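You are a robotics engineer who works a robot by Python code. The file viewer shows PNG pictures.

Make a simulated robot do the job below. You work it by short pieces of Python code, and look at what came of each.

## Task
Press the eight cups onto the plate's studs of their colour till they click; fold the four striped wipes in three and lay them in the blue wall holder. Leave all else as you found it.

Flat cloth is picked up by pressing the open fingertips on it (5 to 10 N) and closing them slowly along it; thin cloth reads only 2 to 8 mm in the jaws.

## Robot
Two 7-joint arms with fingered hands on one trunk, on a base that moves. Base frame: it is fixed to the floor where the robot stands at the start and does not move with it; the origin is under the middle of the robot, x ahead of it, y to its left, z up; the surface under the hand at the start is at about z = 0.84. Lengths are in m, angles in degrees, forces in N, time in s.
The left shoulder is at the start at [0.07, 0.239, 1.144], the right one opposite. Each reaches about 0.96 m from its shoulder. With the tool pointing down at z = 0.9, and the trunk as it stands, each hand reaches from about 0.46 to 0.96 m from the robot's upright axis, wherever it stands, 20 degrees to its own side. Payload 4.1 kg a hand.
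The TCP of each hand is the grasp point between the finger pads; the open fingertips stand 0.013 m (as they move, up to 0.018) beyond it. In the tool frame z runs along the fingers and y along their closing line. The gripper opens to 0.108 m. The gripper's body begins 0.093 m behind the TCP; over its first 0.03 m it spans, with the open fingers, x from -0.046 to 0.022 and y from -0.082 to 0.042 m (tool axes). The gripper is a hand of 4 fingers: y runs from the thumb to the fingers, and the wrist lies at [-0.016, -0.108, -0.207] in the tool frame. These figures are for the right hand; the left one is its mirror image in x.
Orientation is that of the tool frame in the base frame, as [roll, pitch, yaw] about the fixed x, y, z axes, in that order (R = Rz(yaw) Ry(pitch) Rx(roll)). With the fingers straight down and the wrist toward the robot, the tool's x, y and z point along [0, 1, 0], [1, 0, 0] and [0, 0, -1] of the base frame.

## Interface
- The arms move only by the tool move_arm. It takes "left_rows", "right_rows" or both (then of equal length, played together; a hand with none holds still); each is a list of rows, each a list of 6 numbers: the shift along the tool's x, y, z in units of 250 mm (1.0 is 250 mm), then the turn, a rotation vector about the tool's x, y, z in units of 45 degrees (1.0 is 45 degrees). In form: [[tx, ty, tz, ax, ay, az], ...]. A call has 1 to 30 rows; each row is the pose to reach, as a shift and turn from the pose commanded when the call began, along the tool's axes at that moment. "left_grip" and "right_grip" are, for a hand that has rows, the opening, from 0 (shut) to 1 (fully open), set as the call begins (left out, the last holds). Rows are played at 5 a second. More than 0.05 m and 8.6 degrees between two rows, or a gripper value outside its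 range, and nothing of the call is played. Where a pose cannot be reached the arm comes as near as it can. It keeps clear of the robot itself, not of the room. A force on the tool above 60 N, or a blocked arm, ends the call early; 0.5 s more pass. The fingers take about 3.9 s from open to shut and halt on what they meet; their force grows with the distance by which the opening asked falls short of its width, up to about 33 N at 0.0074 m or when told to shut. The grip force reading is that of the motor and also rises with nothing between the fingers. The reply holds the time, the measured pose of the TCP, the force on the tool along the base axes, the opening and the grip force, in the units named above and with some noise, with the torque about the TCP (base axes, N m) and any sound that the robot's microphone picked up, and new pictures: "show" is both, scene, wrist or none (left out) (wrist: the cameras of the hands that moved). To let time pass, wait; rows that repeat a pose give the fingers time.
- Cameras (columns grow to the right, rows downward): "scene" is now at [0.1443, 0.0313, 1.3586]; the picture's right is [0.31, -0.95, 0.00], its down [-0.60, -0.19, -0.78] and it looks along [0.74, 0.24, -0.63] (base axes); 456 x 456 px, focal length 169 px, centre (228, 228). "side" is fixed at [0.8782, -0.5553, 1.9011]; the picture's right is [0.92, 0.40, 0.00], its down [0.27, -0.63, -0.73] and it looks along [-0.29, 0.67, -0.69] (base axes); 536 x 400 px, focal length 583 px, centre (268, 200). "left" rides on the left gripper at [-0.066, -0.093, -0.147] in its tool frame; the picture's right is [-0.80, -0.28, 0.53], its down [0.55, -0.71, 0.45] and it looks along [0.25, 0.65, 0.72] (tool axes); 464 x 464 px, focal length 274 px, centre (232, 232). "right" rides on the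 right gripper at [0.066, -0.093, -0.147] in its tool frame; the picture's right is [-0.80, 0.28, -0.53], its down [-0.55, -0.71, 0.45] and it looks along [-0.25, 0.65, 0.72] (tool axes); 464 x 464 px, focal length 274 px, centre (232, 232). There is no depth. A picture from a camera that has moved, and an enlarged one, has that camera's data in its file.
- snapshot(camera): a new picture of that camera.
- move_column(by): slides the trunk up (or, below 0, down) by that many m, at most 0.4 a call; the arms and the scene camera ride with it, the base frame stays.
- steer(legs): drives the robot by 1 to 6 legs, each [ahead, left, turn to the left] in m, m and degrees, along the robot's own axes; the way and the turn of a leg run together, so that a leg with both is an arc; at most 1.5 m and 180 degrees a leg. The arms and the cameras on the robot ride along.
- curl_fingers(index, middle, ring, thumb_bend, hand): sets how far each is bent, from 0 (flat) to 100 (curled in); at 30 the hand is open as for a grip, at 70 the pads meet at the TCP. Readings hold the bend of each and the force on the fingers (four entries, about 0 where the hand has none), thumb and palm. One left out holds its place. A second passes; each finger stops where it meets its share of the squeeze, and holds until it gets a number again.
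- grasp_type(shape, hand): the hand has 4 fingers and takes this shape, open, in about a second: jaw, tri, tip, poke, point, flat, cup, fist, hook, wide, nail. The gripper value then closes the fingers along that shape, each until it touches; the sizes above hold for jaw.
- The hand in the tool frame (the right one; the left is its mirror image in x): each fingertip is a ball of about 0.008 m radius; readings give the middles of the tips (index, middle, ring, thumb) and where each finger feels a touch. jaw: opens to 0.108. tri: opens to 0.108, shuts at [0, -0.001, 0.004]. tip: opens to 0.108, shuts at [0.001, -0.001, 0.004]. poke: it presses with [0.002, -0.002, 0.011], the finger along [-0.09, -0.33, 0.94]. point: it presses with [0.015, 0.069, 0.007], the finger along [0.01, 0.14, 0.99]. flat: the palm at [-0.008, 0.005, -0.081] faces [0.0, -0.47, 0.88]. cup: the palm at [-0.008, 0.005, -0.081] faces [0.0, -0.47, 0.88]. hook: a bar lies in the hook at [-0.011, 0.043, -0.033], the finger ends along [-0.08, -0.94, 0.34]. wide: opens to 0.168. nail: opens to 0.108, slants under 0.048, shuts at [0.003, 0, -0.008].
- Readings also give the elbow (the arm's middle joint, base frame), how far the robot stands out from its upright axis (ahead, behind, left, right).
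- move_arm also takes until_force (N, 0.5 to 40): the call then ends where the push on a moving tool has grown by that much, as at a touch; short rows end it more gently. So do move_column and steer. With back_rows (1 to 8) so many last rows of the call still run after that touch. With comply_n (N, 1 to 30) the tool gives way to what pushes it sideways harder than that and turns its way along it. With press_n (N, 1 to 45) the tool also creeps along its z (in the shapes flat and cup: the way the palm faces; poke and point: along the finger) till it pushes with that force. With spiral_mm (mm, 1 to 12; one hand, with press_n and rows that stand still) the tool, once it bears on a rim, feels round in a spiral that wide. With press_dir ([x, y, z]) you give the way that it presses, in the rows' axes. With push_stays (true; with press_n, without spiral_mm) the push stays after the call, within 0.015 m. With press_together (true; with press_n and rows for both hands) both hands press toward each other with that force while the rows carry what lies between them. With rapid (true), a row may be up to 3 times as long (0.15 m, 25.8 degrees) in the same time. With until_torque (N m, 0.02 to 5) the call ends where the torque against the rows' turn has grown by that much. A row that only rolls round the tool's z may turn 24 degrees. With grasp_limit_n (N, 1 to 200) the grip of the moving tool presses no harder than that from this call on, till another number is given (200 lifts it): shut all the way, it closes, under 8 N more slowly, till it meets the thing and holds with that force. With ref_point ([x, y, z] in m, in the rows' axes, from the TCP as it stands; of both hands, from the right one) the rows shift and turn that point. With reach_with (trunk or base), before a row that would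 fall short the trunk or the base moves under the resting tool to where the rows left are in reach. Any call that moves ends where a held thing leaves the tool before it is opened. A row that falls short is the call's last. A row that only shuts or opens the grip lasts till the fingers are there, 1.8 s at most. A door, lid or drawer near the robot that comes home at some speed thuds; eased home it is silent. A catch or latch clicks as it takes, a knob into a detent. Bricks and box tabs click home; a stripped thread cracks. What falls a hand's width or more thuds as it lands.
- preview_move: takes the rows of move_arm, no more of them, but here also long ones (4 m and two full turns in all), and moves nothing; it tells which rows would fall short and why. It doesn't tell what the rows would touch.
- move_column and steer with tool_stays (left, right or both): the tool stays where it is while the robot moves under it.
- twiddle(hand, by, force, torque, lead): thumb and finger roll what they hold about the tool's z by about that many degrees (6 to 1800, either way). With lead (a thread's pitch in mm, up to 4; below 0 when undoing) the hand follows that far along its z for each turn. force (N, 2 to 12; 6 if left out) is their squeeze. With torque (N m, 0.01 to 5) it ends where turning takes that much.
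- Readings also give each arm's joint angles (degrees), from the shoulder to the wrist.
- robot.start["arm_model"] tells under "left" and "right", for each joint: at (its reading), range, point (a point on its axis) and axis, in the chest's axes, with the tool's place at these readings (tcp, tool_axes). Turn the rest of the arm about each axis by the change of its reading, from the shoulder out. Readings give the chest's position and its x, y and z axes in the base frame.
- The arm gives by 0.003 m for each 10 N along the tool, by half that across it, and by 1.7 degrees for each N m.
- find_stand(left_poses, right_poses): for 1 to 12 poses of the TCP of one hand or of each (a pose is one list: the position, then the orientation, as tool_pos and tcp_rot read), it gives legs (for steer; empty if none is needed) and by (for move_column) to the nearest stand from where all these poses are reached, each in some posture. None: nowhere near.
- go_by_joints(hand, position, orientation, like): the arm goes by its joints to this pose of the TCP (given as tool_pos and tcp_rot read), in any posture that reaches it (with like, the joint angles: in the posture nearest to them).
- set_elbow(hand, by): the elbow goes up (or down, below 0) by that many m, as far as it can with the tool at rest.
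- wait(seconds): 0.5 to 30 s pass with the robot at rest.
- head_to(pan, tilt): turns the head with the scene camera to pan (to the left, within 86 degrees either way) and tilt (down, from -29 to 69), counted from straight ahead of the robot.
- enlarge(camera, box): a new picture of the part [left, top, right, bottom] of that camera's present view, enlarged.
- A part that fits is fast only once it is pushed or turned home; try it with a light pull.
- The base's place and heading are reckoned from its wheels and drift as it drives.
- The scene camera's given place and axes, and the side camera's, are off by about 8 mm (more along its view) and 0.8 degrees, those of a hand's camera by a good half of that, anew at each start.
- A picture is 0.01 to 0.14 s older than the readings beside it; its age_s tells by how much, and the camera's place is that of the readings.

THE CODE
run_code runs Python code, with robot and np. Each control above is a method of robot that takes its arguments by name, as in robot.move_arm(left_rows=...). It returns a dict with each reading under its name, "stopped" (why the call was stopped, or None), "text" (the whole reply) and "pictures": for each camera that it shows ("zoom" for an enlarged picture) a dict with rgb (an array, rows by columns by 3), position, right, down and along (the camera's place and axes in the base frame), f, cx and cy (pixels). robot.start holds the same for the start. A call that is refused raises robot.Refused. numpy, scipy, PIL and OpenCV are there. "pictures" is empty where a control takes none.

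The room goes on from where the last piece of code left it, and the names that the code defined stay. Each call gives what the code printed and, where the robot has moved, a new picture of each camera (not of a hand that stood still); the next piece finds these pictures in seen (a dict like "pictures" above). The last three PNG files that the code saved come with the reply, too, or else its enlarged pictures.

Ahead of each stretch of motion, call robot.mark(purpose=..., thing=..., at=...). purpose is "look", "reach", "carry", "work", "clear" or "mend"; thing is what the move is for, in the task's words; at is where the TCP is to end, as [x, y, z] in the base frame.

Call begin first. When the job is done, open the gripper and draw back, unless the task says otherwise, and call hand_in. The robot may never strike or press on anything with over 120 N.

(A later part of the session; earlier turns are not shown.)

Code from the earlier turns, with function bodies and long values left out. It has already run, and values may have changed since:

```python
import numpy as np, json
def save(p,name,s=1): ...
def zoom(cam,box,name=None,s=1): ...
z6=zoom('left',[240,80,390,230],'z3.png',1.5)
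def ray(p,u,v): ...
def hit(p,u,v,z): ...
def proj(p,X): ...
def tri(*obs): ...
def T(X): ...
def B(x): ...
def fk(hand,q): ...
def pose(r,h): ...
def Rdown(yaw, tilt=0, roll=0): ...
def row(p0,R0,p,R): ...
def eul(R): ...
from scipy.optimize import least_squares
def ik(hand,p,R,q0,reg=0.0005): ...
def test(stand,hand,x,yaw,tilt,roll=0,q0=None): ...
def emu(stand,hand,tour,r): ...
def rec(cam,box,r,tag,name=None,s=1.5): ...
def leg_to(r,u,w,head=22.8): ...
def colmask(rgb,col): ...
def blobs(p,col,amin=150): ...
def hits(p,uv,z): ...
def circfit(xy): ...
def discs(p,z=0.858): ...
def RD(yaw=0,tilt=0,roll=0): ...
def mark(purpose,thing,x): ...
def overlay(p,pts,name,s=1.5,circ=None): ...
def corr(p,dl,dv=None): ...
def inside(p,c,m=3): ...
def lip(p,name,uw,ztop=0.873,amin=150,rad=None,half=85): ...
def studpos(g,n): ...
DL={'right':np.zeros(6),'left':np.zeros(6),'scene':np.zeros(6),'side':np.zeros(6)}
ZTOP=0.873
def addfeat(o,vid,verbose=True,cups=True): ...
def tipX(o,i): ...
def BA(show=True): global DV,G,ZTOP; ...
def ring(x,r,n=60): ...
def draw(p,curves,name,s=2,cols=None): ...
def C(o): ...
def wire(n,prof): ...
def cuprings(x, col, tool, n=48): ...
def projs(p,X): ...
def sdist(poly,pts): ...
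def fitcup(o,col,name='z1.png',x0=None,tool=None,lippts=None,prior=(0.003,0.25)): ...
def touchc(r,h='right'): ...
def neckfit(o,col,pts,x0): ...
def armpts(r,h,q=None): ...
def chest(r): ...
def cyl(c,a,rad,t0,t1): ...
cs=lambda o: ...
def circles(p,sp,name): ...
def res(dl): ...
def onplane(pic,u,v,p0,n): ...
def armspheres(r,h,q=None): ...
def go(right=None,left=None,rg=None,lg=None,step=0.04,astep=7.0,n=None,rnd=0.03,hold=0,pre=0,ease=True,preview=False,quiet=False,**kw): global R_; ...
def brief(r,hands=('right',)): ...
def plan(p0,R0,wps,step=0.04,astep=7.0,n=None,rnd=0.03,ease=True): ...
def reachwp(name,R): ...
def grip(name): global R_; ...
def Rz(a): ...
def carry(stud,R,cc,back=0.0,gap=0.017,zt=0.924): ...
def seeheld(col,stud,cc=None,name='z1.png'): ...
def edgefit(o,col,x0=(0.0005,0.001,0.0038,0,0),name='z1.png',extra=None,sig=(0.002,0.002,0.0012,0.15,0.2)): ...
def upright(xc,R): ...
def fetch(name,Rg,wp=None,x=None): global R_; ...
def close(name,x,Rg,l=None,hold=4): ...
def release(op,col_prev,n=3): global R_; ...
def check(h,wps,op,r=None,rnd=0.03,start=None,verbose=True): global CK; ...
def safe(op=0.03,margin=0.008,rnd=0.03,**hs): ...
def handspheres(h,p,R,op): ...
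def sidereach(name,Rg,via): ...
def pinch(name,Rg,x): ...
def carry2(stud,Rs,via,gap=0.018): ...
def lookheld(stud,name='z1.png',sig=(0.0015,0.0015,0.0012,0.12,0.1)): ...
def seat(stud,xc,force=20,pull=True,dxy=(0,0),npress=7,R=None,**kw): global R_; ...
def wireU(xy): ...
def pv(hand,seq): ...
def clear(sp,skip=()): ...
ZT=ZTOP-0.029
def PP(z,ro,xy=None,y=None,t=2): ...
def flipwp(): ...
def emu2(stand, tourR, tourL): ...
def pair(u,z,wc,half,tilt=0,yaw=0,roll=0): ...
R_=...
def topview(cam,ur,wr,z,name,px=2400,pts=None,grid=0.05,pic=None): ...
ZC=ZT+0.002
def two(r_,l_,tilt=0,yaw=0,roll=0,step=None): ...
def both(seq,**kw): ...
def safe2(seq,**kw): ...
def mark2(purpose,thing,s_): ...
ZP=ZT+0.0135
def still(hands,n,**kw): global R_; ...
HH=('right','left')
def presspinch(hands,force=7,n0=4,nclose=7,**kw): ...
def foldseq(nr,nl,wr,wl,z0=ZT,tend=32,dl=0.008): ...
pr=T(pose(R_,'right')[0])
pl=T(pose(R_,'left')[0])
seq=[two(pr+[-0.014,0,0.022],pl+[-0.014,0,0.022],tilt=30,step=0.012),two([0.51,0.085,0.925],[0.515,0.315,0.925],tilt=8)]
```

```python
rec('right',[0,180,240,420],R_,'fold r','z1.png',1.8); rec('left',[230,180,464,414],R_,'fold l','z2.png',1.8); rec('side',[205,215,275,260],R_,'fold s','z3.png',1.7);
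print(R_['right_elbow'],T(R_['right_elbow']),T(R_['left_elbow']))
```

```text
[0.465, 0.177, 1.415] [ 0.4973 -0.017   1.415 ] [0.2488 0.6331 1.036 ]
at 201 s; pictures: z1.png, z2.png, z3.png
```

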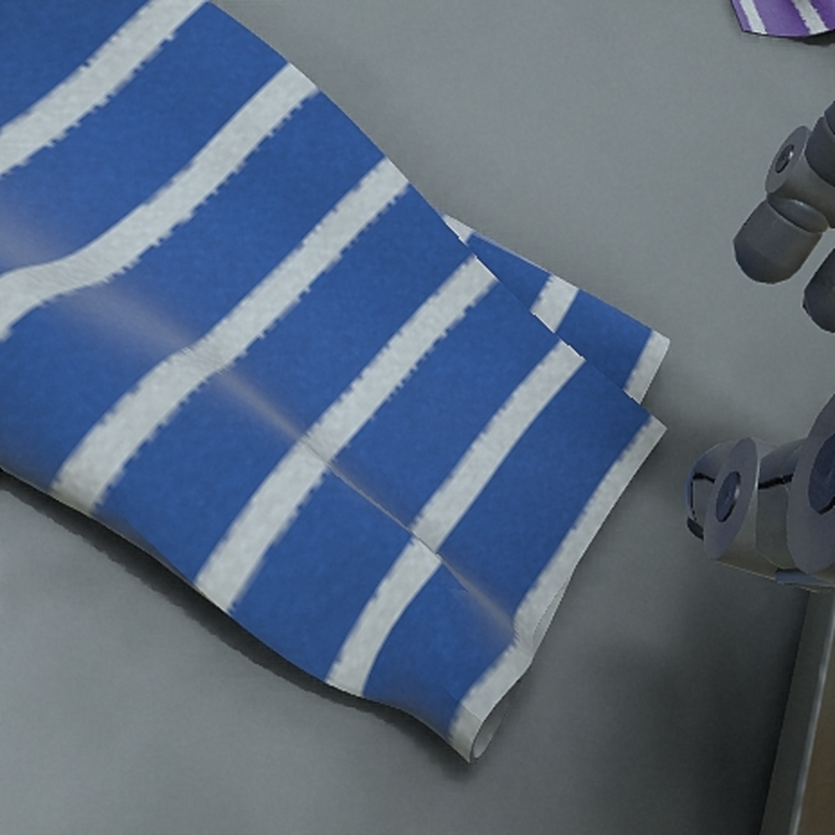

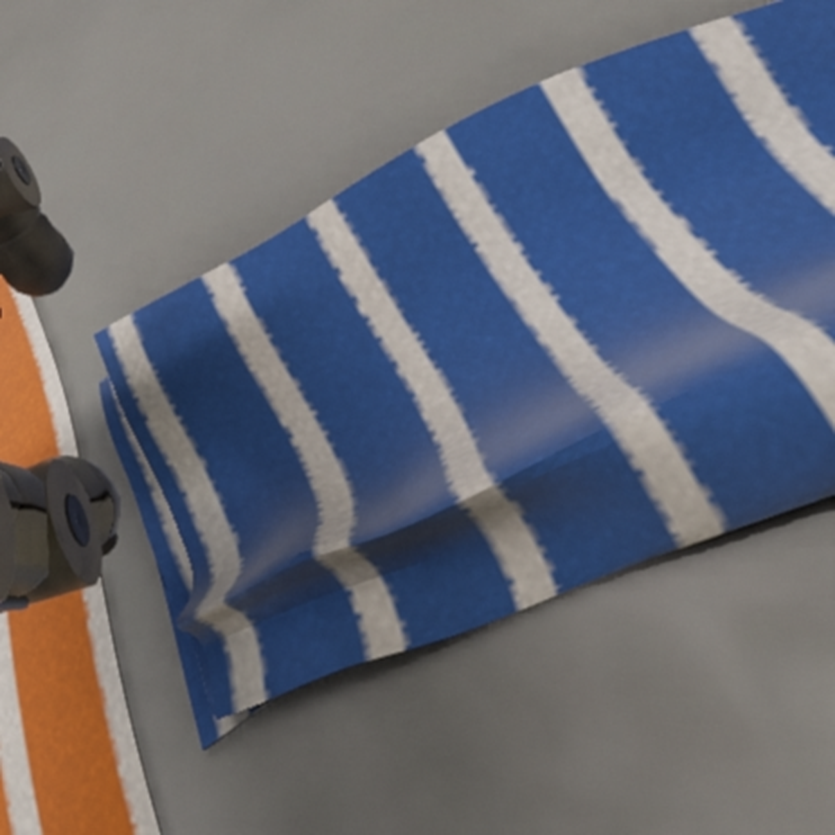

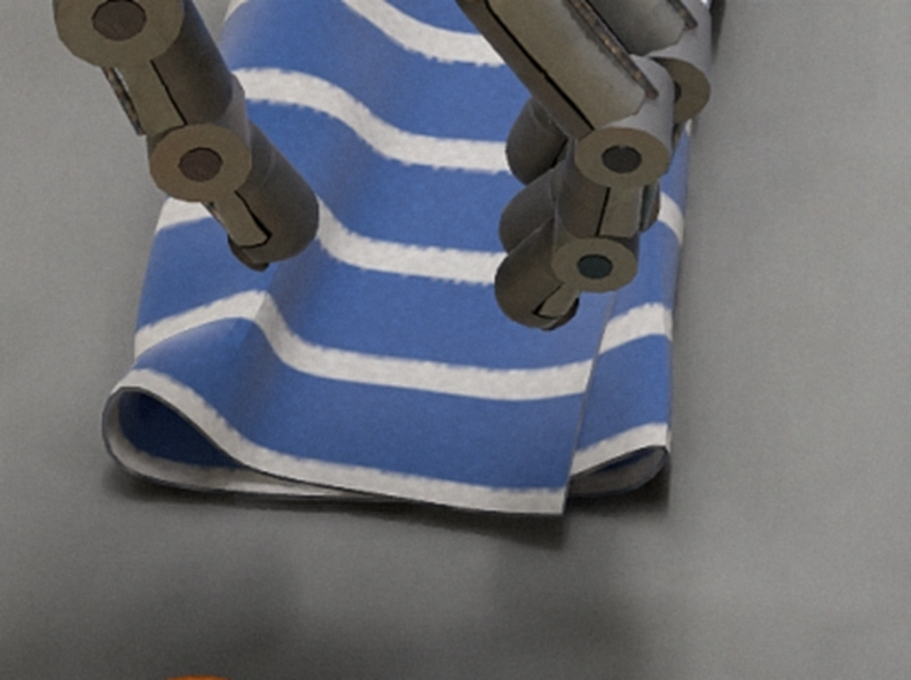

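```python
c_,Rc_=chest(R_)
def simjoint(h,q0,q1):
    worst=(9,None); zs=[];ps=[]
    for t in np.linspace(0,1,21):
        q=np.array(q0)*(1-t)+np.array(q1)*t; p,R,_,_=fk(h,q); p=c_+Rc_@p;R=Rc_@R
        worst=min(worst,clear(armspheres(R_,h,q)+handspheres(h,p,R,0.04))+(round(t,2),)); ps.append(T(p))
    ps=np.array(ps); print(worst,'range',ps.min(0),ps.max(0))
qn=np.array(R_['right_joint angles'])
for x in [(0.50,0.10,0.93),(0.50,0.06,0.98),(0.50,0.0,1.03)]:
    q1,e,ea=ik('right',Rc_.T@(B(x)-c_),Rc_.T@RD(0,0),np.array(R_['left_joint angles']))
    q0,e0,_=ik('right',Rc_.T@(B(x)-c_),Rc_.T@RD(0,0),qn)
    print(x,q1.round(),round(e,4),q0.round()); simjoint('right',qn,q1); simjoint('right',q0,q1)
```

```text
(0.5, 0.1, 0.93) [ 22.  35. -61. 130.   1. -95.  72.] 0.0 [ 104.   23. -133.  123. -148.   61.  -30.]
(0.019, 'table', np.float64(0.1)) range [0.1707 0.0828 0.8824] [0.5438 0.4017 1.19  ]
(0.035, 'table', np.float64(0.1)) range [0.2021 0.1    0.8997] [0.5504 0.4073 1.1946]
(0.5, 0.06, 0.98) [ 23.  41. -55. 138.   8. -98.  71.] 0.0 [ 112.   30. -137.  130. -150.   58.  -30.]
(0.025, 'table', np.float64(0.1)) range [0.1706 0.06   0.8872] [0.5497 0.3841 1.2296]
(0.0783, 'table', np.float64(0.1)) range [0.2046 0.06   0.9461] [0.5546 0.373  1.2477]
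(0.5, 0.0, 1.03) [  12.   23.  -26.  142.    6. -109.   39.] 0.0 [ 120.   38. -145.  136. -155.   51.  -29.]
(0.036, 'table', np.float64(0.05)) range [ 0.1288 -0.      0.89  ] [0.5873 0.3994 1.3807]
(0.1175, 'table', np.float64(0.1)) range [ 0.1683 -0.      0.9855] [0.5841 0.3604 1.3964]
at 201 s; pictures: none, as the robot has not moved
```

```python
PR=np.array([0.505,0.108]);PL=np.array([0.519,0.297])
mark('reach','blue wipe',[*PR,ZP])
R_=robot.set_elbow(hand='right',by=-0.2); brief(R_); print(T(R_['right_elbow']))
seq=[two([*PR,0.89],[*PL,0.89]),two([*PR,0.858],[*PL,0.858],step=0.012)]
if safe2(seq,op=0.045):
    r=both(seq,rg=0.4,lg=0.4,step=0.02,rnd=0.015)
    mark2('work','blue wipe',seq[-1])
    r=presspinch(HH,n0=4)
    print(r['right_fingertips'],r['left_fingertips'])
    rec('right',[60,170,290,400],R_,'pinch r','z1.png',1.5); rec('left',[180,170,410,400],R_,'pinch l','z2.png',1.5); rec('side',[180,150,320,280],R_,'pinch s','z3.png',1.7);
```

```text
t=202.4 stopped=None
 right: T=[0.51   0.0832 0.9239] y=[0.99  0.001 0.139] z=[ 0.139  0.004 -0.99 ] F=[-1.4 -0.5 -0.5] open=0.032 gf=0.1 ff=[0.1, 0.1, 0.1, 0.1, 0.0, 0.1] q=[  61.   49.  -87.  128. -164.   84.  -78.]
  [right hand out of reach, approached as far as the arm can]: row 1
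[ 0.4116 -0.2414  1.244 ]
right arm (0.1507, 'cups', [0.505, 0.108, 0.858]) hand (0.0746, 'cups', [0.505, 0.108, 0.858]) ikerr 0.0 q [  58.   43.  -88.  116. -159.   77.  -81.]
left arm (0.1377, 'table', [0.519, 0.297, 0.858]) hand (0.2314, 'cups', [0.519, 0.297, 0.858]) ikerr 0.0 q [ 21.  31. -65. 116.  -4. -85.  75.]
t=204.7 stopped=None
 right: T=[0.505  0.1077 0.8588] y=[1.    0.    0.005] z=[ 0.005 -0.003 -1.   ] F=[ 1.4 -0.8  1.5] open=0.0412 gf=0.0 ff=[0.0, 0.0, 0.1, 0.0, 0.0, 0.0] q=[  58.   43.  -89.  117. -160.   78.  -80.]
 left: T=[0.5197 0.298  0.8583] y=[1.    0.002 0.005] z=[ 0.005  0.005 -1.   ] F=[-0.6  0.5  1. ] open=0.044 gf=0.1 ff=[0.1, 0.1, 0.1, 0.1, 0.1, 0.0] q=[ 21.  30. -65. 116.  -5. -85.  75.]
t=206.0 stopped=None
 right: T=[0.5051 0.1084 0.8554] y=[1.    0.    0.007] z=[ 0.007 -0.003 -1.   ] F=[-0.3 -0.4  4.3] open=0.0428 gf=0.0 ff=[0.0, 0.1, 0.0, 0.1, 0.0, 0.1] q=[  58.   42.  -89.  116. -160.   78.  -80.]
 left: T=[0.5201 0.2979 0.8545] y=[1.    0.002 0.005] z=[ 0.005  0.005 -1.   ] F=[-0.6  1.   7.9] open=0.0424 gf=0.0 ff=[0.0, 0.0, 0.0, 0.1, 0.0, 0.0] q=[ 21.  30. -65. 116.  -5. -84.  75.]
  [left_mean force]: [-0.78, 0.51, 3.89]
  [right_mean force]: [0.56, -0.73, 2.53]
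t=206.9 stopped=None
 right: T=[0.505  0.1086 0.8552] y=[1.    0.    0.009] z=[ 0.009 -0.003 -1.   ] F=[-0.2 -0.8  5.5] open=0.0432 gf=0.1 ff=[0.1, 0.0, 0.0, 0.1, 0.0, 0.1] q=[  58.   42.  -89.  116. -160.   78.  -80.]
 left: T=[0.5202 0.2979 0.8542] y=[1.    0.002 0.007] z=[ 0.007  0.005 -1.   ] F=[-0.8  1.3  6.2] open=0.0452 gf=0.0 ff=[0.0, 0.0, 0.1, 0.0, 0.0, 0.1] q=[ 21.  30. -65. 116.  -5. -84.  75.]
  [left_mean force]: [-0.92, 0.85, 7.28]
  [right_mean force]: [0.04, -0.78, 5.11]
t=210.8 stopped=None
 right: T=[0.5052 0.1087 0.8567] y=[1.    0.    0.002] z=[ 0.002 -0.002 -1.   ] F=[ 1.7 -0.7  8.1] open=0.0004 gf=15.1 ff=[0.0, 0.1, 0.1, 0.0, 0.1, 0.0] q=[  58.   42.  -89.  116. -160.   78.  -80.]
 left: T=[0.5205 0.2979 0.854 ] y=[1.    0.002 0.01 ] z=[ 0.01   0.004 -1.   ] F=[0.3 0.7 7.9] open=0.0084 gf=15.3 ff=[0.1, 0.1, 0.0, 0.0, 0.0, 0.0] q=[ 21.  30. -65. 115.  -5. -84.  75.]
  [left_mean force]: [-0.11, 0.43, 7.77]
  [right_mean force]: [1.35, 0.48, 7.6]
[[0.0103, 0.0046, 0.0046], [-0.0103, 0.0105, 0.0033], [-0.0277, 0.0009, -0.0002], [0.0007, -0.0119, 0.003]] [[-0.0079, 0.0107, 0.0031], [0.0101, 0.0103, 0.0036], [0.027, 0.0062, 0.0003], [-0.0023, -0.0036, 0.0001]]
at 211 s; pictures: scene, right, left, side, z1.png, z2.png, z3.png
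```

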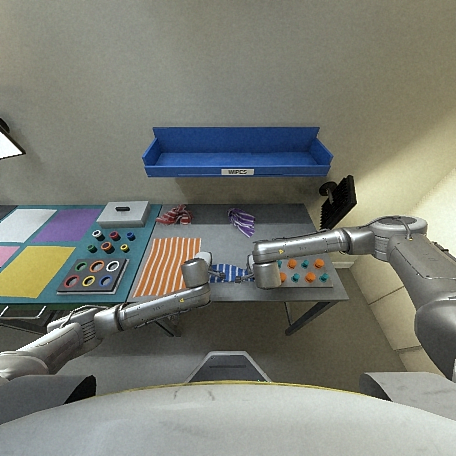

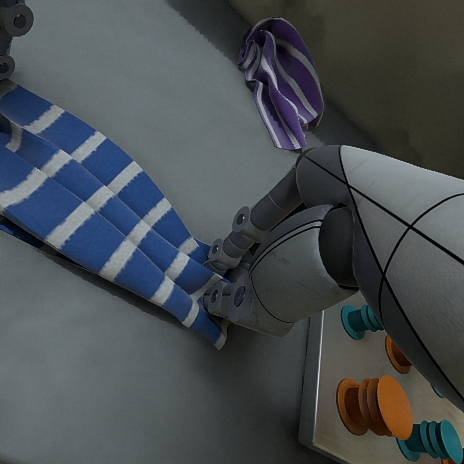

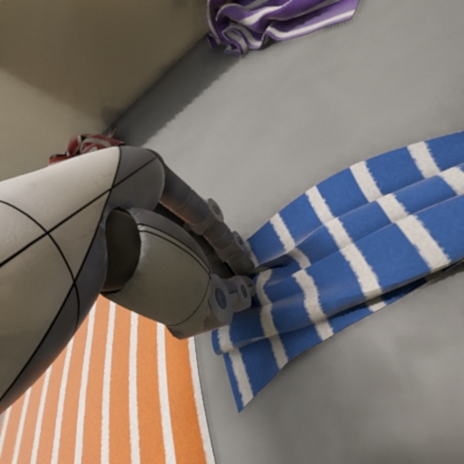

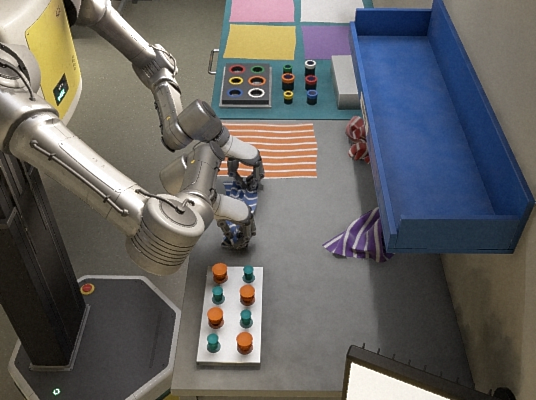

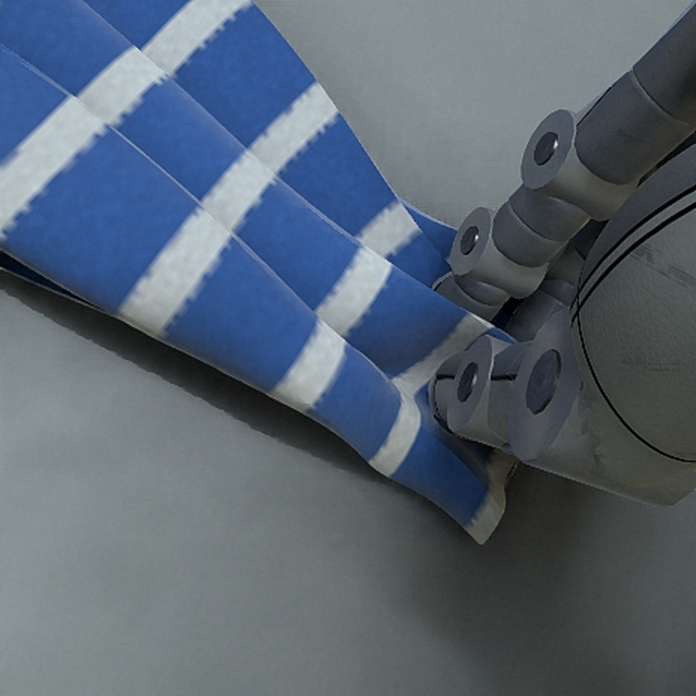

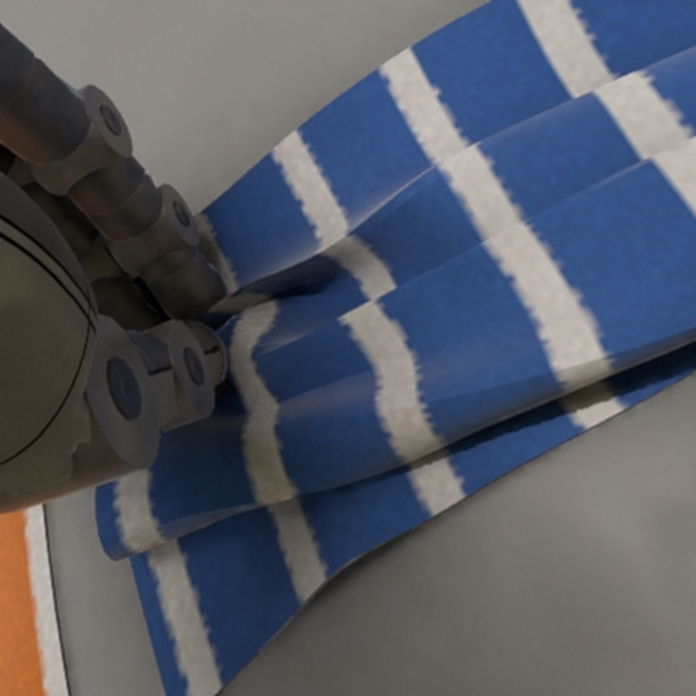

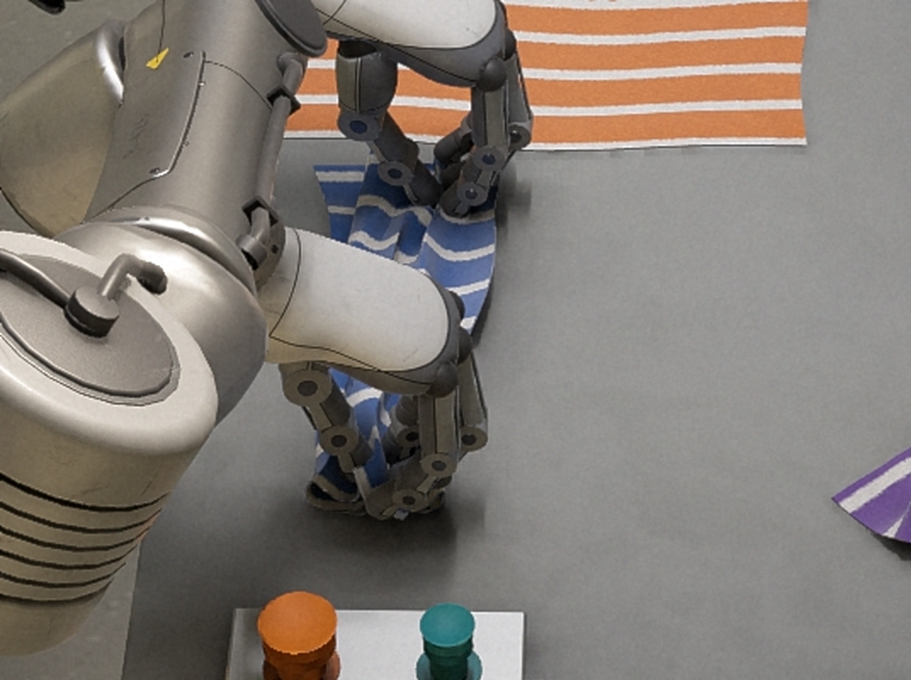

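```python
seq=[two([PR[0],PR[1]-0.002,0.90],[PL[0],PL[1]+0.002,0.90])]
mark2('carry','blue wipe',seq[-1])
r=both(seq,step=0.012)
rec('right',[0,130,300,430],R_,'pinch r','z1.png',1.5); rec('left',[164,130,464,430],R_,'pinch l','z2.png',1.5); rec('side',[180,150,320,280],R_,'pinch s','z3.png',1.7);
```

```text
t=212.7 stopped=None
 right: T=[0.5052 0.1058 0.8977] y=[ 1. -0.  0.] z=[ 0.    -0.002 -1.   ] F=[-1.3  0.5 -0.6] open=0.0 gf=15.3 ff=[0.0, 0.1, 0.0, 0.0, 0.0, 0.1] q=[  61.   45.  -87.  121. -155.   80.  -81.]
 left: T=[0.5189 0.3    0.8977] y=[ 1.     0.002 -0.005] z=[-0.005  0.003 -1.   ] F=[-0.7  0.4 -0.7] open=0.0052 gf=14.7 ff=[0.1, 0.1, 0.1, 0.0, 0.1, 0.0] q=[ 22.  30. -62. 122.  -1. -91.  72.]
at 213 s; pictures: scene, right, left, side, z1.png, z2.png, z3.png
```

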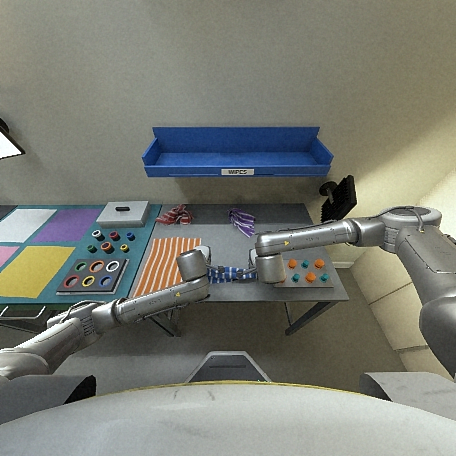

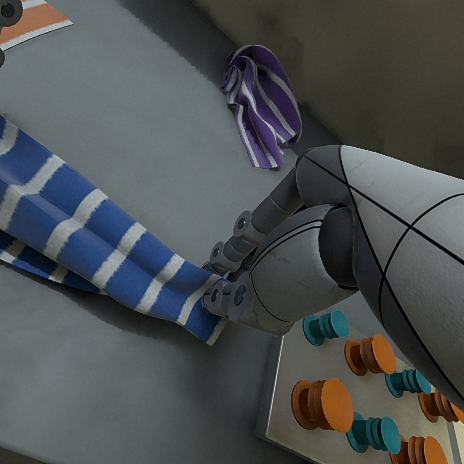

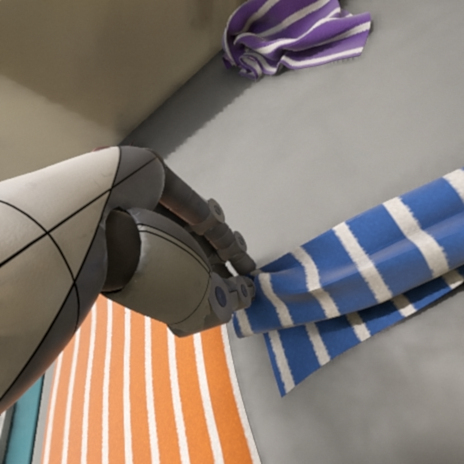

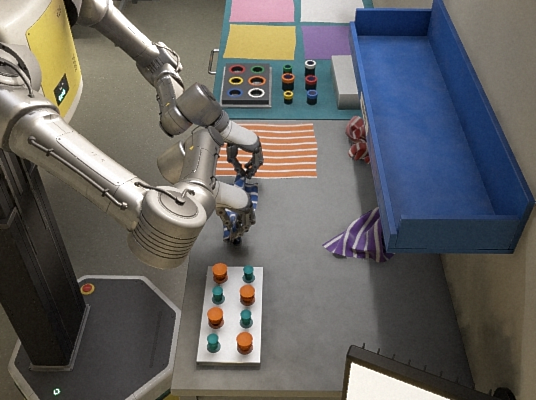

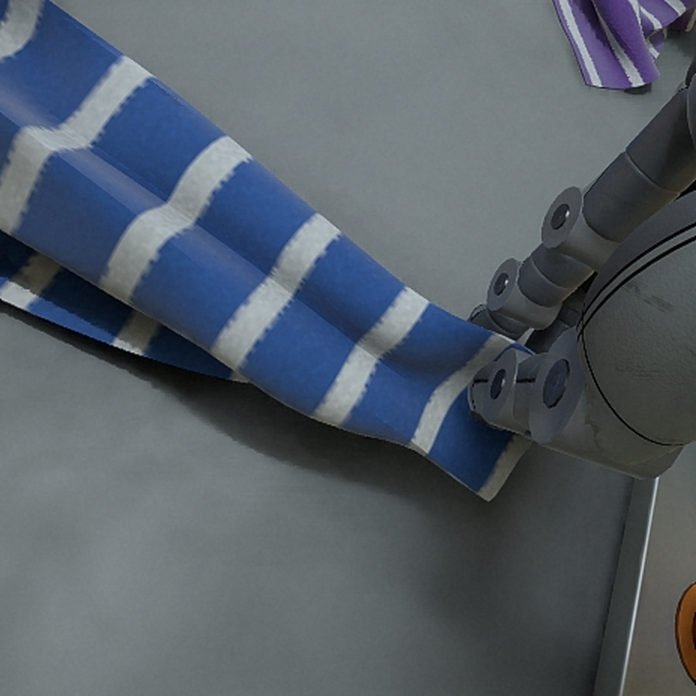

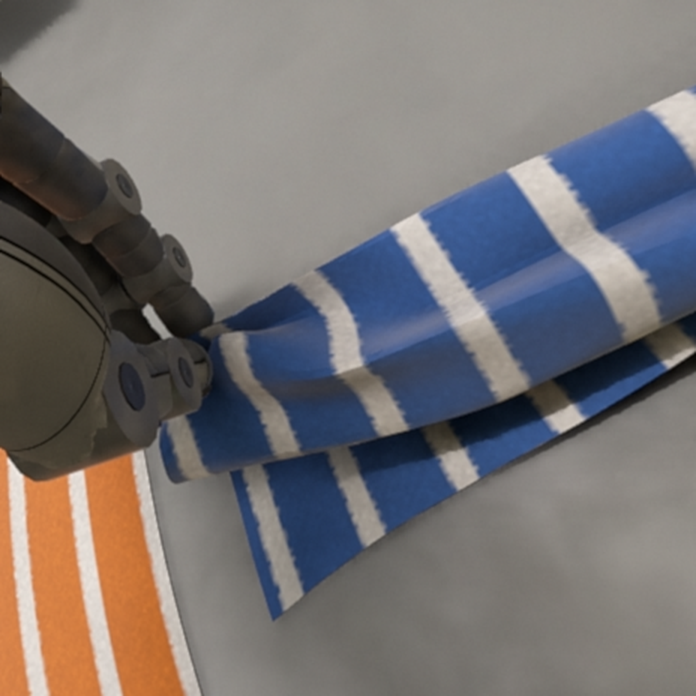

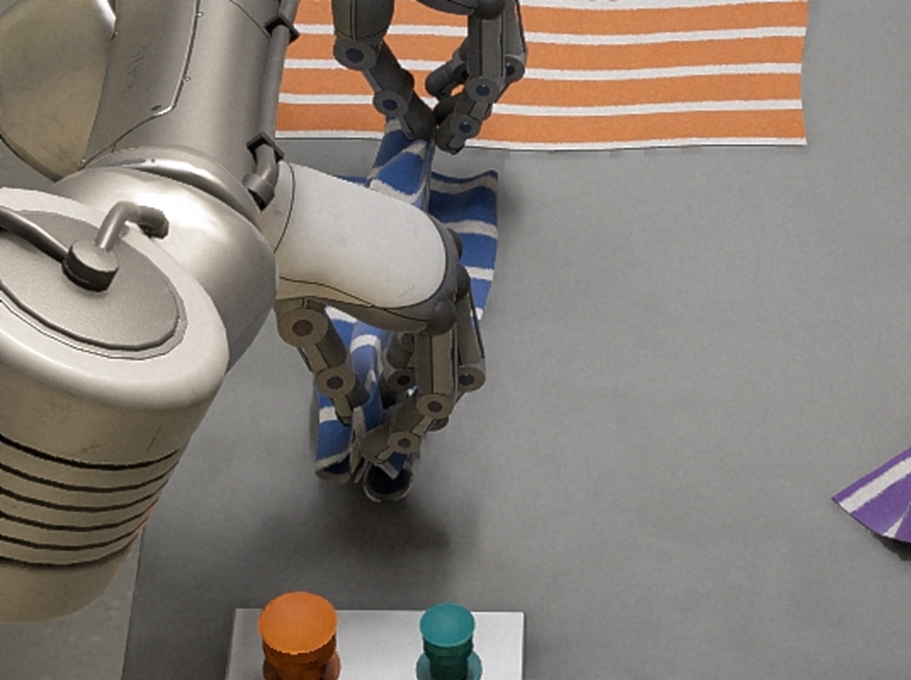

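```python
seq=[two([PR[0],PR[1],0.858],[PL[0]-0.003,PL[1],0.858])]
mark2('mend','blue wipe',seq[-1])
r=both(seq,step=0.012)
r=still(HH,3,press_n=4)
r=still(HH,9,press_n=4,right_grip=0.48,left_grip=0.48)
seq=[two([PR[0],PR[1],0.878],[PL[0]-0.003,PL[1],0.878],step=0.012),two([PR[0],PR[1]-0.015,0.905],[PL[0],PL[1]+0.015,0.905])]
r=both(seq,step=0.02,rnd=0.01)
rec('right',[0,150,300,450],R_,'pinch r','z1.png',1.5); rec('left',[164,150,464,450],R_,'pinch l','z2.png',1.5); rec('side',[180,150,320,280],R_,'pinch s','z3.png',1.7);
```

```text
t=214.2 stopped=None
 right: T=[0.5049 0.1081 0.859 ] y=[ 1. -0.  0.] z=[ 0.    -0.002 -1.   ] F=[ 0.3 -0.9  4.5] open=0.0 gf=15.6 ff=[0.1, 0.1, 0.0, 0.0, 0.0, 0.1] q=[  58.   43.  -89.  117. -159.   78.  -80.]
 left: T=[0.5158 0.2963 0.8583] y=[ 1.    -0.007 -0.005] z=[-0.005 -0.003 -1.   ] F=[0.1 1.3 0.6] open=0.0052 gf=14.6 ff=[0.1, 0.0, 0.1, 0.0, 0.0, 0.1] q=[ 21.  30. -64. 117.  -4. -85.  74.]
t=215.3 stopped=None
 right: T=[0.5049 0.108  0.8591] y=[ 1. -0.  0.] z=[ 0.    -0.002 -1.   ] F=[ 0.4 -0.7  4.5] open=0.0 gf=15.5 ff=[0.1, 0.1, 0.1, 0.0, 0.0, 0.1] q=[  58.   43.  -89.  117. -159.   78.  -80.]
 left: T=[0.5158 0.296  0.8565] y=[ 1.    -0.007 -0.005] z=[-0.005 -0.003 -1.   ] F=[0.3 1.1 2.8] open=0.0052 gf=15.2 ff=[0.0, 0.1, 0.0, 0.0, 0.1, 0.1] q=[ 20.  30. -64. 116.  -4. -85.  74.]
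  [left_mean force]: [-0.23, 1.07, 1.93]
  [right_mean force]: [0.71, -0.61, 4.56]
t=218.4 stopped=None
 right: T=[0.5049 0.1075 0.8555] y=[ 1. -0.  0.] z=[ 0.    -0.002 -1.   ] F=[0.1 0.3 2.9] open=0.0516 gf=0.0 ff=[0.0, 0.0, 0.1, 0.0, 0.0, 0.0] q=[  58.   43.  -89.  116. -160.   78.  -80.]
 left: T=[0.5161 0.2962 0.8542] y=[ 1.    -0.007 -0.002] z=[-0.002 -0.003 -1.   ] F=[-1.4  0.6  3.4] open=0.052 gf=0.0 ff=[0.0, 0.1, 0.0, 0.0, 0.1, 0.0] q=[ 20.  30. -64. 116.  -5. -84.  74.]
  [left_mean force]: [-1.19, 0.21, 3.36]
  [right_mean force]: [0.26, 0.06, 1.97]
t=219.9 stopped=None
 right: T=[0.5049 0.093  0.9043] y=[ 1. -0.  0.] z=[ 0.     0.007 -1.   ] F=[-0.6  0.3 -0.4] open=0.0516 gf=0.1 ff=[0.1, 0.1, 0.0, 0.1, 0.1, 0.0] q=[  62.   48.  -87.  122. -155.   79.  -81.]
 left: T=[0.5186 0.3119 0.9032] y=[ 1.     0.002 -0.002] z=[-0.002 -0.003 -1.   ] F=[-1.3  0.5 -1. ] open=0.052 gf=0.1 ff=[0.1, 0.0, 0.0, 0.1, 0.1, 0.0] q=[ 22.  32. -61. 124.  -1. -91.  71.]
at 220 s; pictures: scene, right, left, side, z1.png, z2.png, z3.png
```

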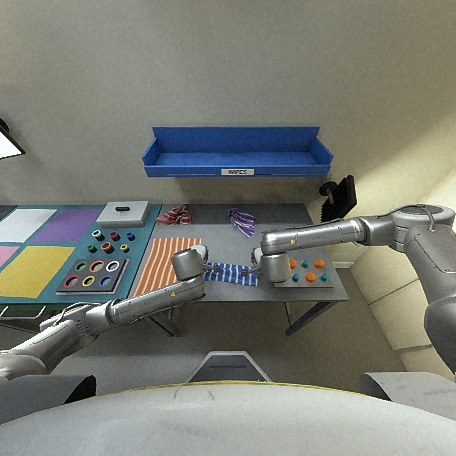

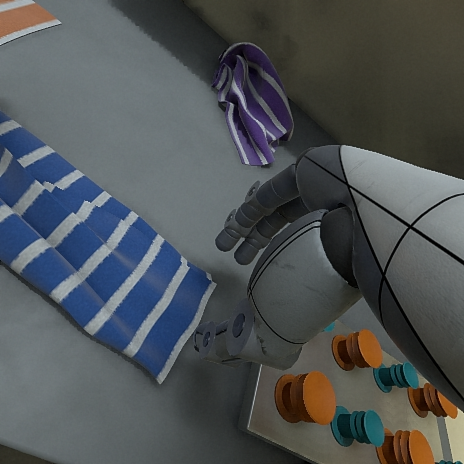

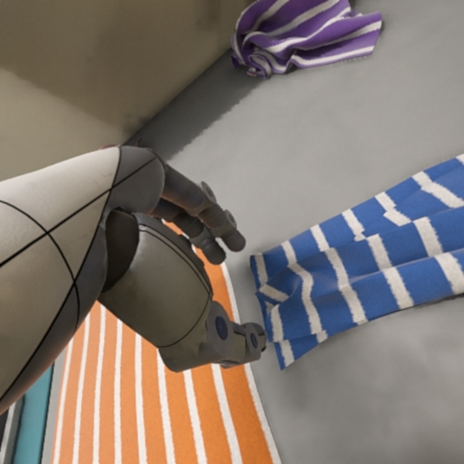

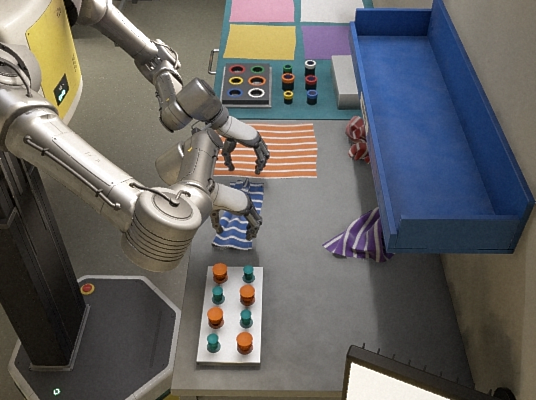

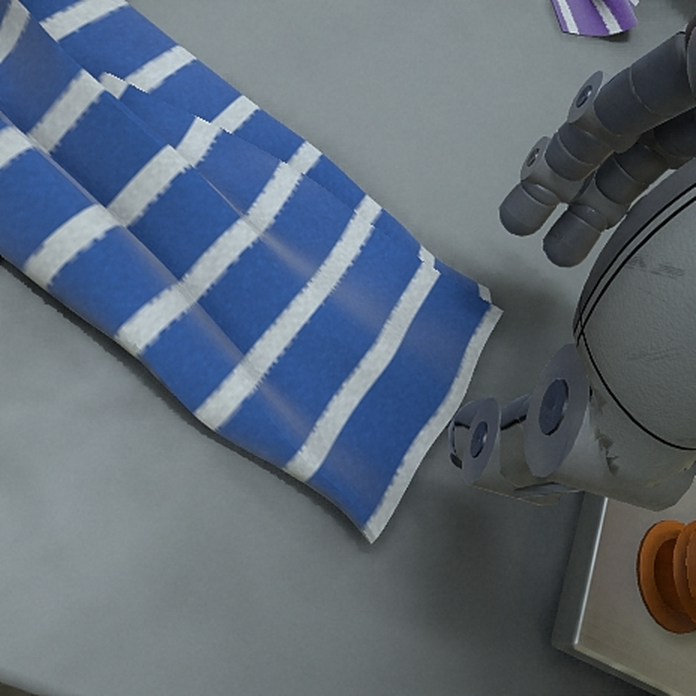

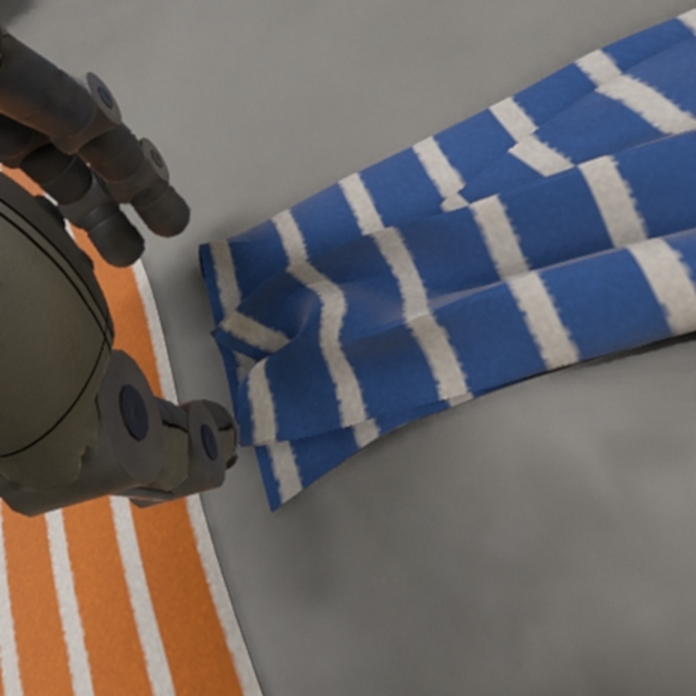

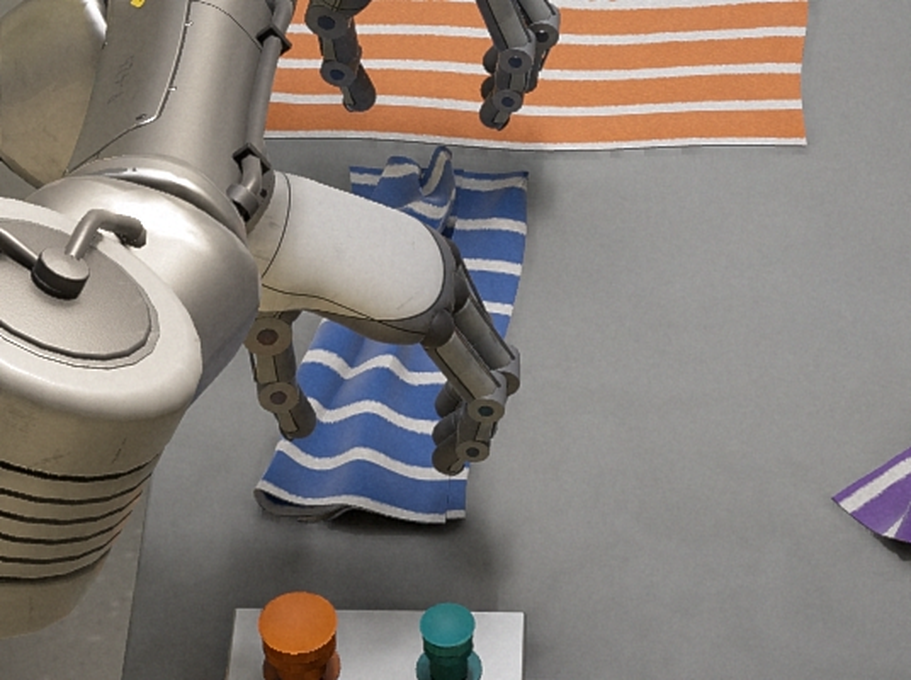

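```python
lt=rec('left',[185,205,275,295],R_,'left tips'); overlay(lt,[tipX(lt,i) for i in range(4)],'z1.png',1.7,0.0072)
topview('scene',(0.42,0.62),(0.04,0.37),ZC+0.006,'z2.png',px=3000,grid=0.02)
topview('side',(0.42,0.62),(0.04,0.37),ZC+0.006,'z3.png',px=3000,grid=0.02);
```

```text
at 220 s; pictures: z1.png, z2.png, z3.png
```

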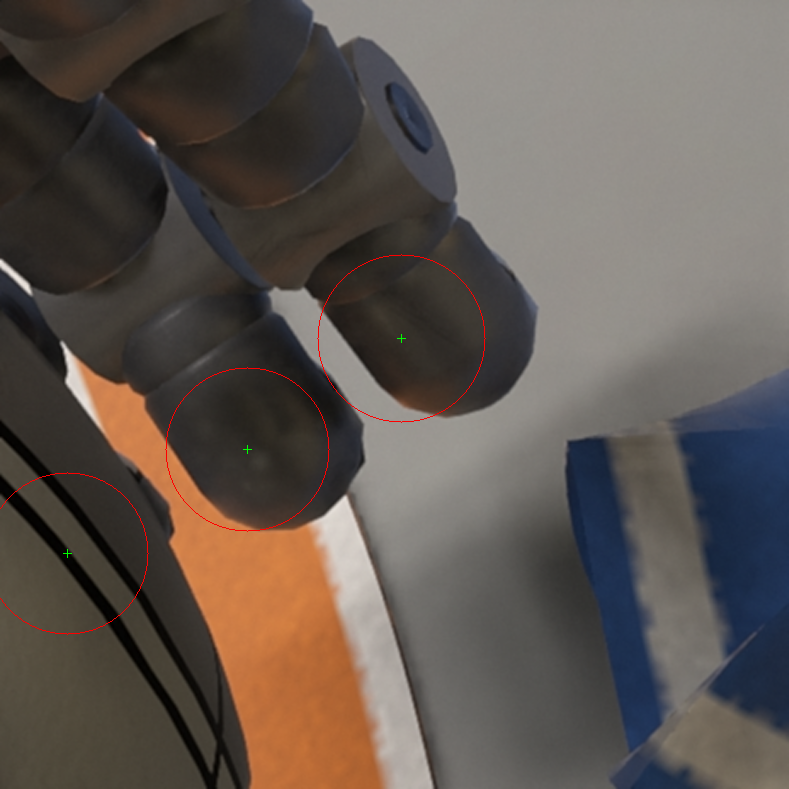

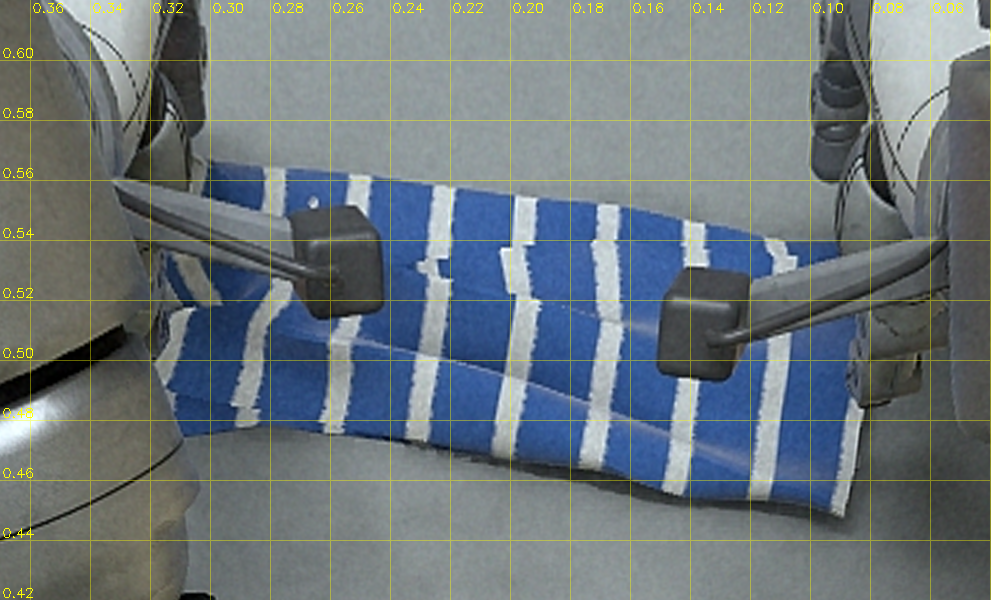

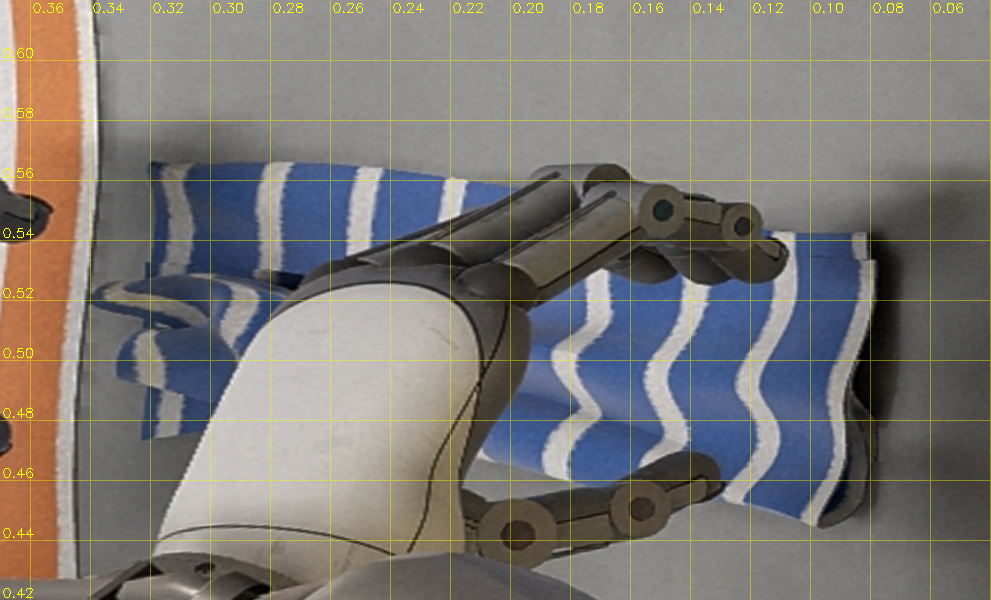

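```python
obsL=[(z6,B([0.8171,-0.0692-0.002,ZTOP]),np.array([503,103])/1.5),(z6,B([0.8172,0.0174-0.002,ZTOP]),np.array([348,294])/1.5),(z6,B([0.7295,0.0393-0.002,ZTOP]),np.array([529,416])/1.5),(z6,B([0.948,-0.0398-0.002,ZTOP]),np.array([187,124])/1.5),(z6,B([0.9407,0.0373-0.002,ZTOP]),np.array([86,268])/1.5),
 (lt,tipX(lt,0),np.array([453,333])/1.7),(lt,tipX(lt,1),np.array([280,448])/1.7)]
def res(dl): return np.concatenate([(proj(corr(o,dl),X)-uv)*np.linalg.norm(X-o['position'])/o['f']/(0.002 if o is z6 else 0.0007) for o,X,uv in obsL]+[dl[:3]/0.004,dl[3:]/0.007])
s_=least_squares(res,np.zeros(6),x_scale=0.001); DL['left']=s_.x; print(s_.x,s_.fun.round(1))
PR=np.array([0.459,0.112]);PL=np.array([0.491,0.293])
seq=[two([*PR,0.88],[*PL,0.885],yaw=3),two([*PR,0.857],[*PL,0.857],yaw=3,step=0.012)]
if safe2(seq,op=0.035):
    mark2('mend','blue wipe',seq[-1])
    r=both(seq,rg=0.29,lg=0.30,step=0.016,rnd=0.012)
    r=both([two([PR[0]+0.013,PR[1],0.857],[PL[0]+0.013,PL[1],0.857],yaw=3)],n=5,ease=False,hold=2,rg=0,lg=0)
    print(r['right_fingertips'],r['left_fingertips'])
    r=both([two([0.478,0.110,0.89],[0.503,0.296,0.89],yaw=3)],step=0.012)
    rec('right',[0,150,300,450],R_,'pinch r','z1.png',1.5); rec('left',[164,150,464,450],R_,'pinch l','z2.png',1.5); rec('side',[180,150,320,280],R_,'pinch s','z3.png',1.7);
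```

```text
[-0.003  -0.0002  0.0042 -0.004  -0.0033  0.0022] [-0.4  0.2 -0.1  0.5  0.2  0.2  0.4 -0.4 -0.1  0.1 -1.   0.   0.9 -0.3 -0.8 -0.1  1.  -0.6 -0.5  0.3]
right arm (0.1675, 'cups', [0.459, 0.112, 0.857]) hand (0.0815, 'cups', [0.459, 0.112, 0.857]) ikerr 0.0 q [  61.   41.  -96.  122. -162.   81.  -74.]
left arm (0.1466, 'table', [0.491, 0.293, 0.857]) hand (0.2375, 'cups', [0.491, 0.293, 0.857]) ikerr 0.0 q [ 18.  31. -66. 119.  -6. -84.  72.]
t=221.7 stopped=None
 right: T=[0.4585 0.1121 0.8569] y=[ 0.999  0.047 -0.003] z=[-0.003 -0.    -1.   ] F=[-0.2 -1.4  1.2] open=0.032 gf=0.1 ff=[0.0, 0.0, 0.0, 0.0, 0.0, 0.1] q=[  57.   42.  -91.  123. -163.   82.  -78.]
 left: T=[0.4907 0.293  0.8576] y=[ 0.999 -0.047 -0.003] z=[-0.003  0.    -1.   ] F=[-2.4  1.2  1.7] open=0.0328 gf=0.0 ff=[0.0, 0.0, 0.0, 0.1, 0.1, 0.0] q=[ 18.  31. -66. 120.  -6. -85.  72.]
t=223.7 stopped=None
 right: T=[0.4723 0.1119 0.8576] y=[0.998 0.056 0.005] z=[ 0.005  0.    -1.   ] F=[-1.7 -0.8  1.6] open=0.0 gf=14.7 ff=[0.0, 0.0, 0.0, 0.0, 0.1, 0.1] q=[  57.   43.  -91.  122. -162.   80.  -80.]
 left: T=[0.5038 0.293  0.8568] y=[ 0.999 -0.054  0.005] z=[ 0.005 -0.    -1.   ] F=[-2.5  0.6  1.1] open=0.0 gf=0.1 ff=[0.0, 0.1, 0.1, 0.0, 0.0, 0.0] q=[ 20.  31. -66. 118.  -5. -84.  73.]
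  [left_mean force]: [-2.54, -0.34, 0.98]
  [right_mean force]: [-1.5, -1.32, 1.09]
[[0.0088, 0.0027, 0.0044], [-0.0094, 0.0041, 0.0061], [-0.0276, 0.0021, 0.0014], [-0.0008, -0.0122, 0.0042]] [[-0.0101, 0.004, 0.0054], [0.0095, 0.002, 0.0041], [0.0267, 0.0006, -0.0001], [-0.0009, -0.0082, 0.0028]]
t=225.4 stopped=None
 right: T=[0.4782 0.1104 0.8895] y=[ 0.998  0.056 -0.005] z=[-0.005  0.001 -1.   ] F=[-0.4  1.  -0.8] open=0.0 gf=14.5 ff=[0.0, 0.1, 0.0, 0.0, 0.0, 0.0] q=[  60.   45.  -89.  124. -158.   81.  -80.]
 left: T=[0.5037 0.2964 0.8899] y=[ 0.999 -0.054  0.005] z=[ 0.005 -0.    -1.   ] F=[-1.3  0.6 -0.3] open=0.0 gf=3.0 ff=[0.0, 0.0, 0.0, 0.1, 0.1, 0.0] q=[ 21.  31. -64. 123.  -3. -89.  71.]
at 227 s; pictures: scene, right, left, side, z1.png, z2.png, z3.png
```

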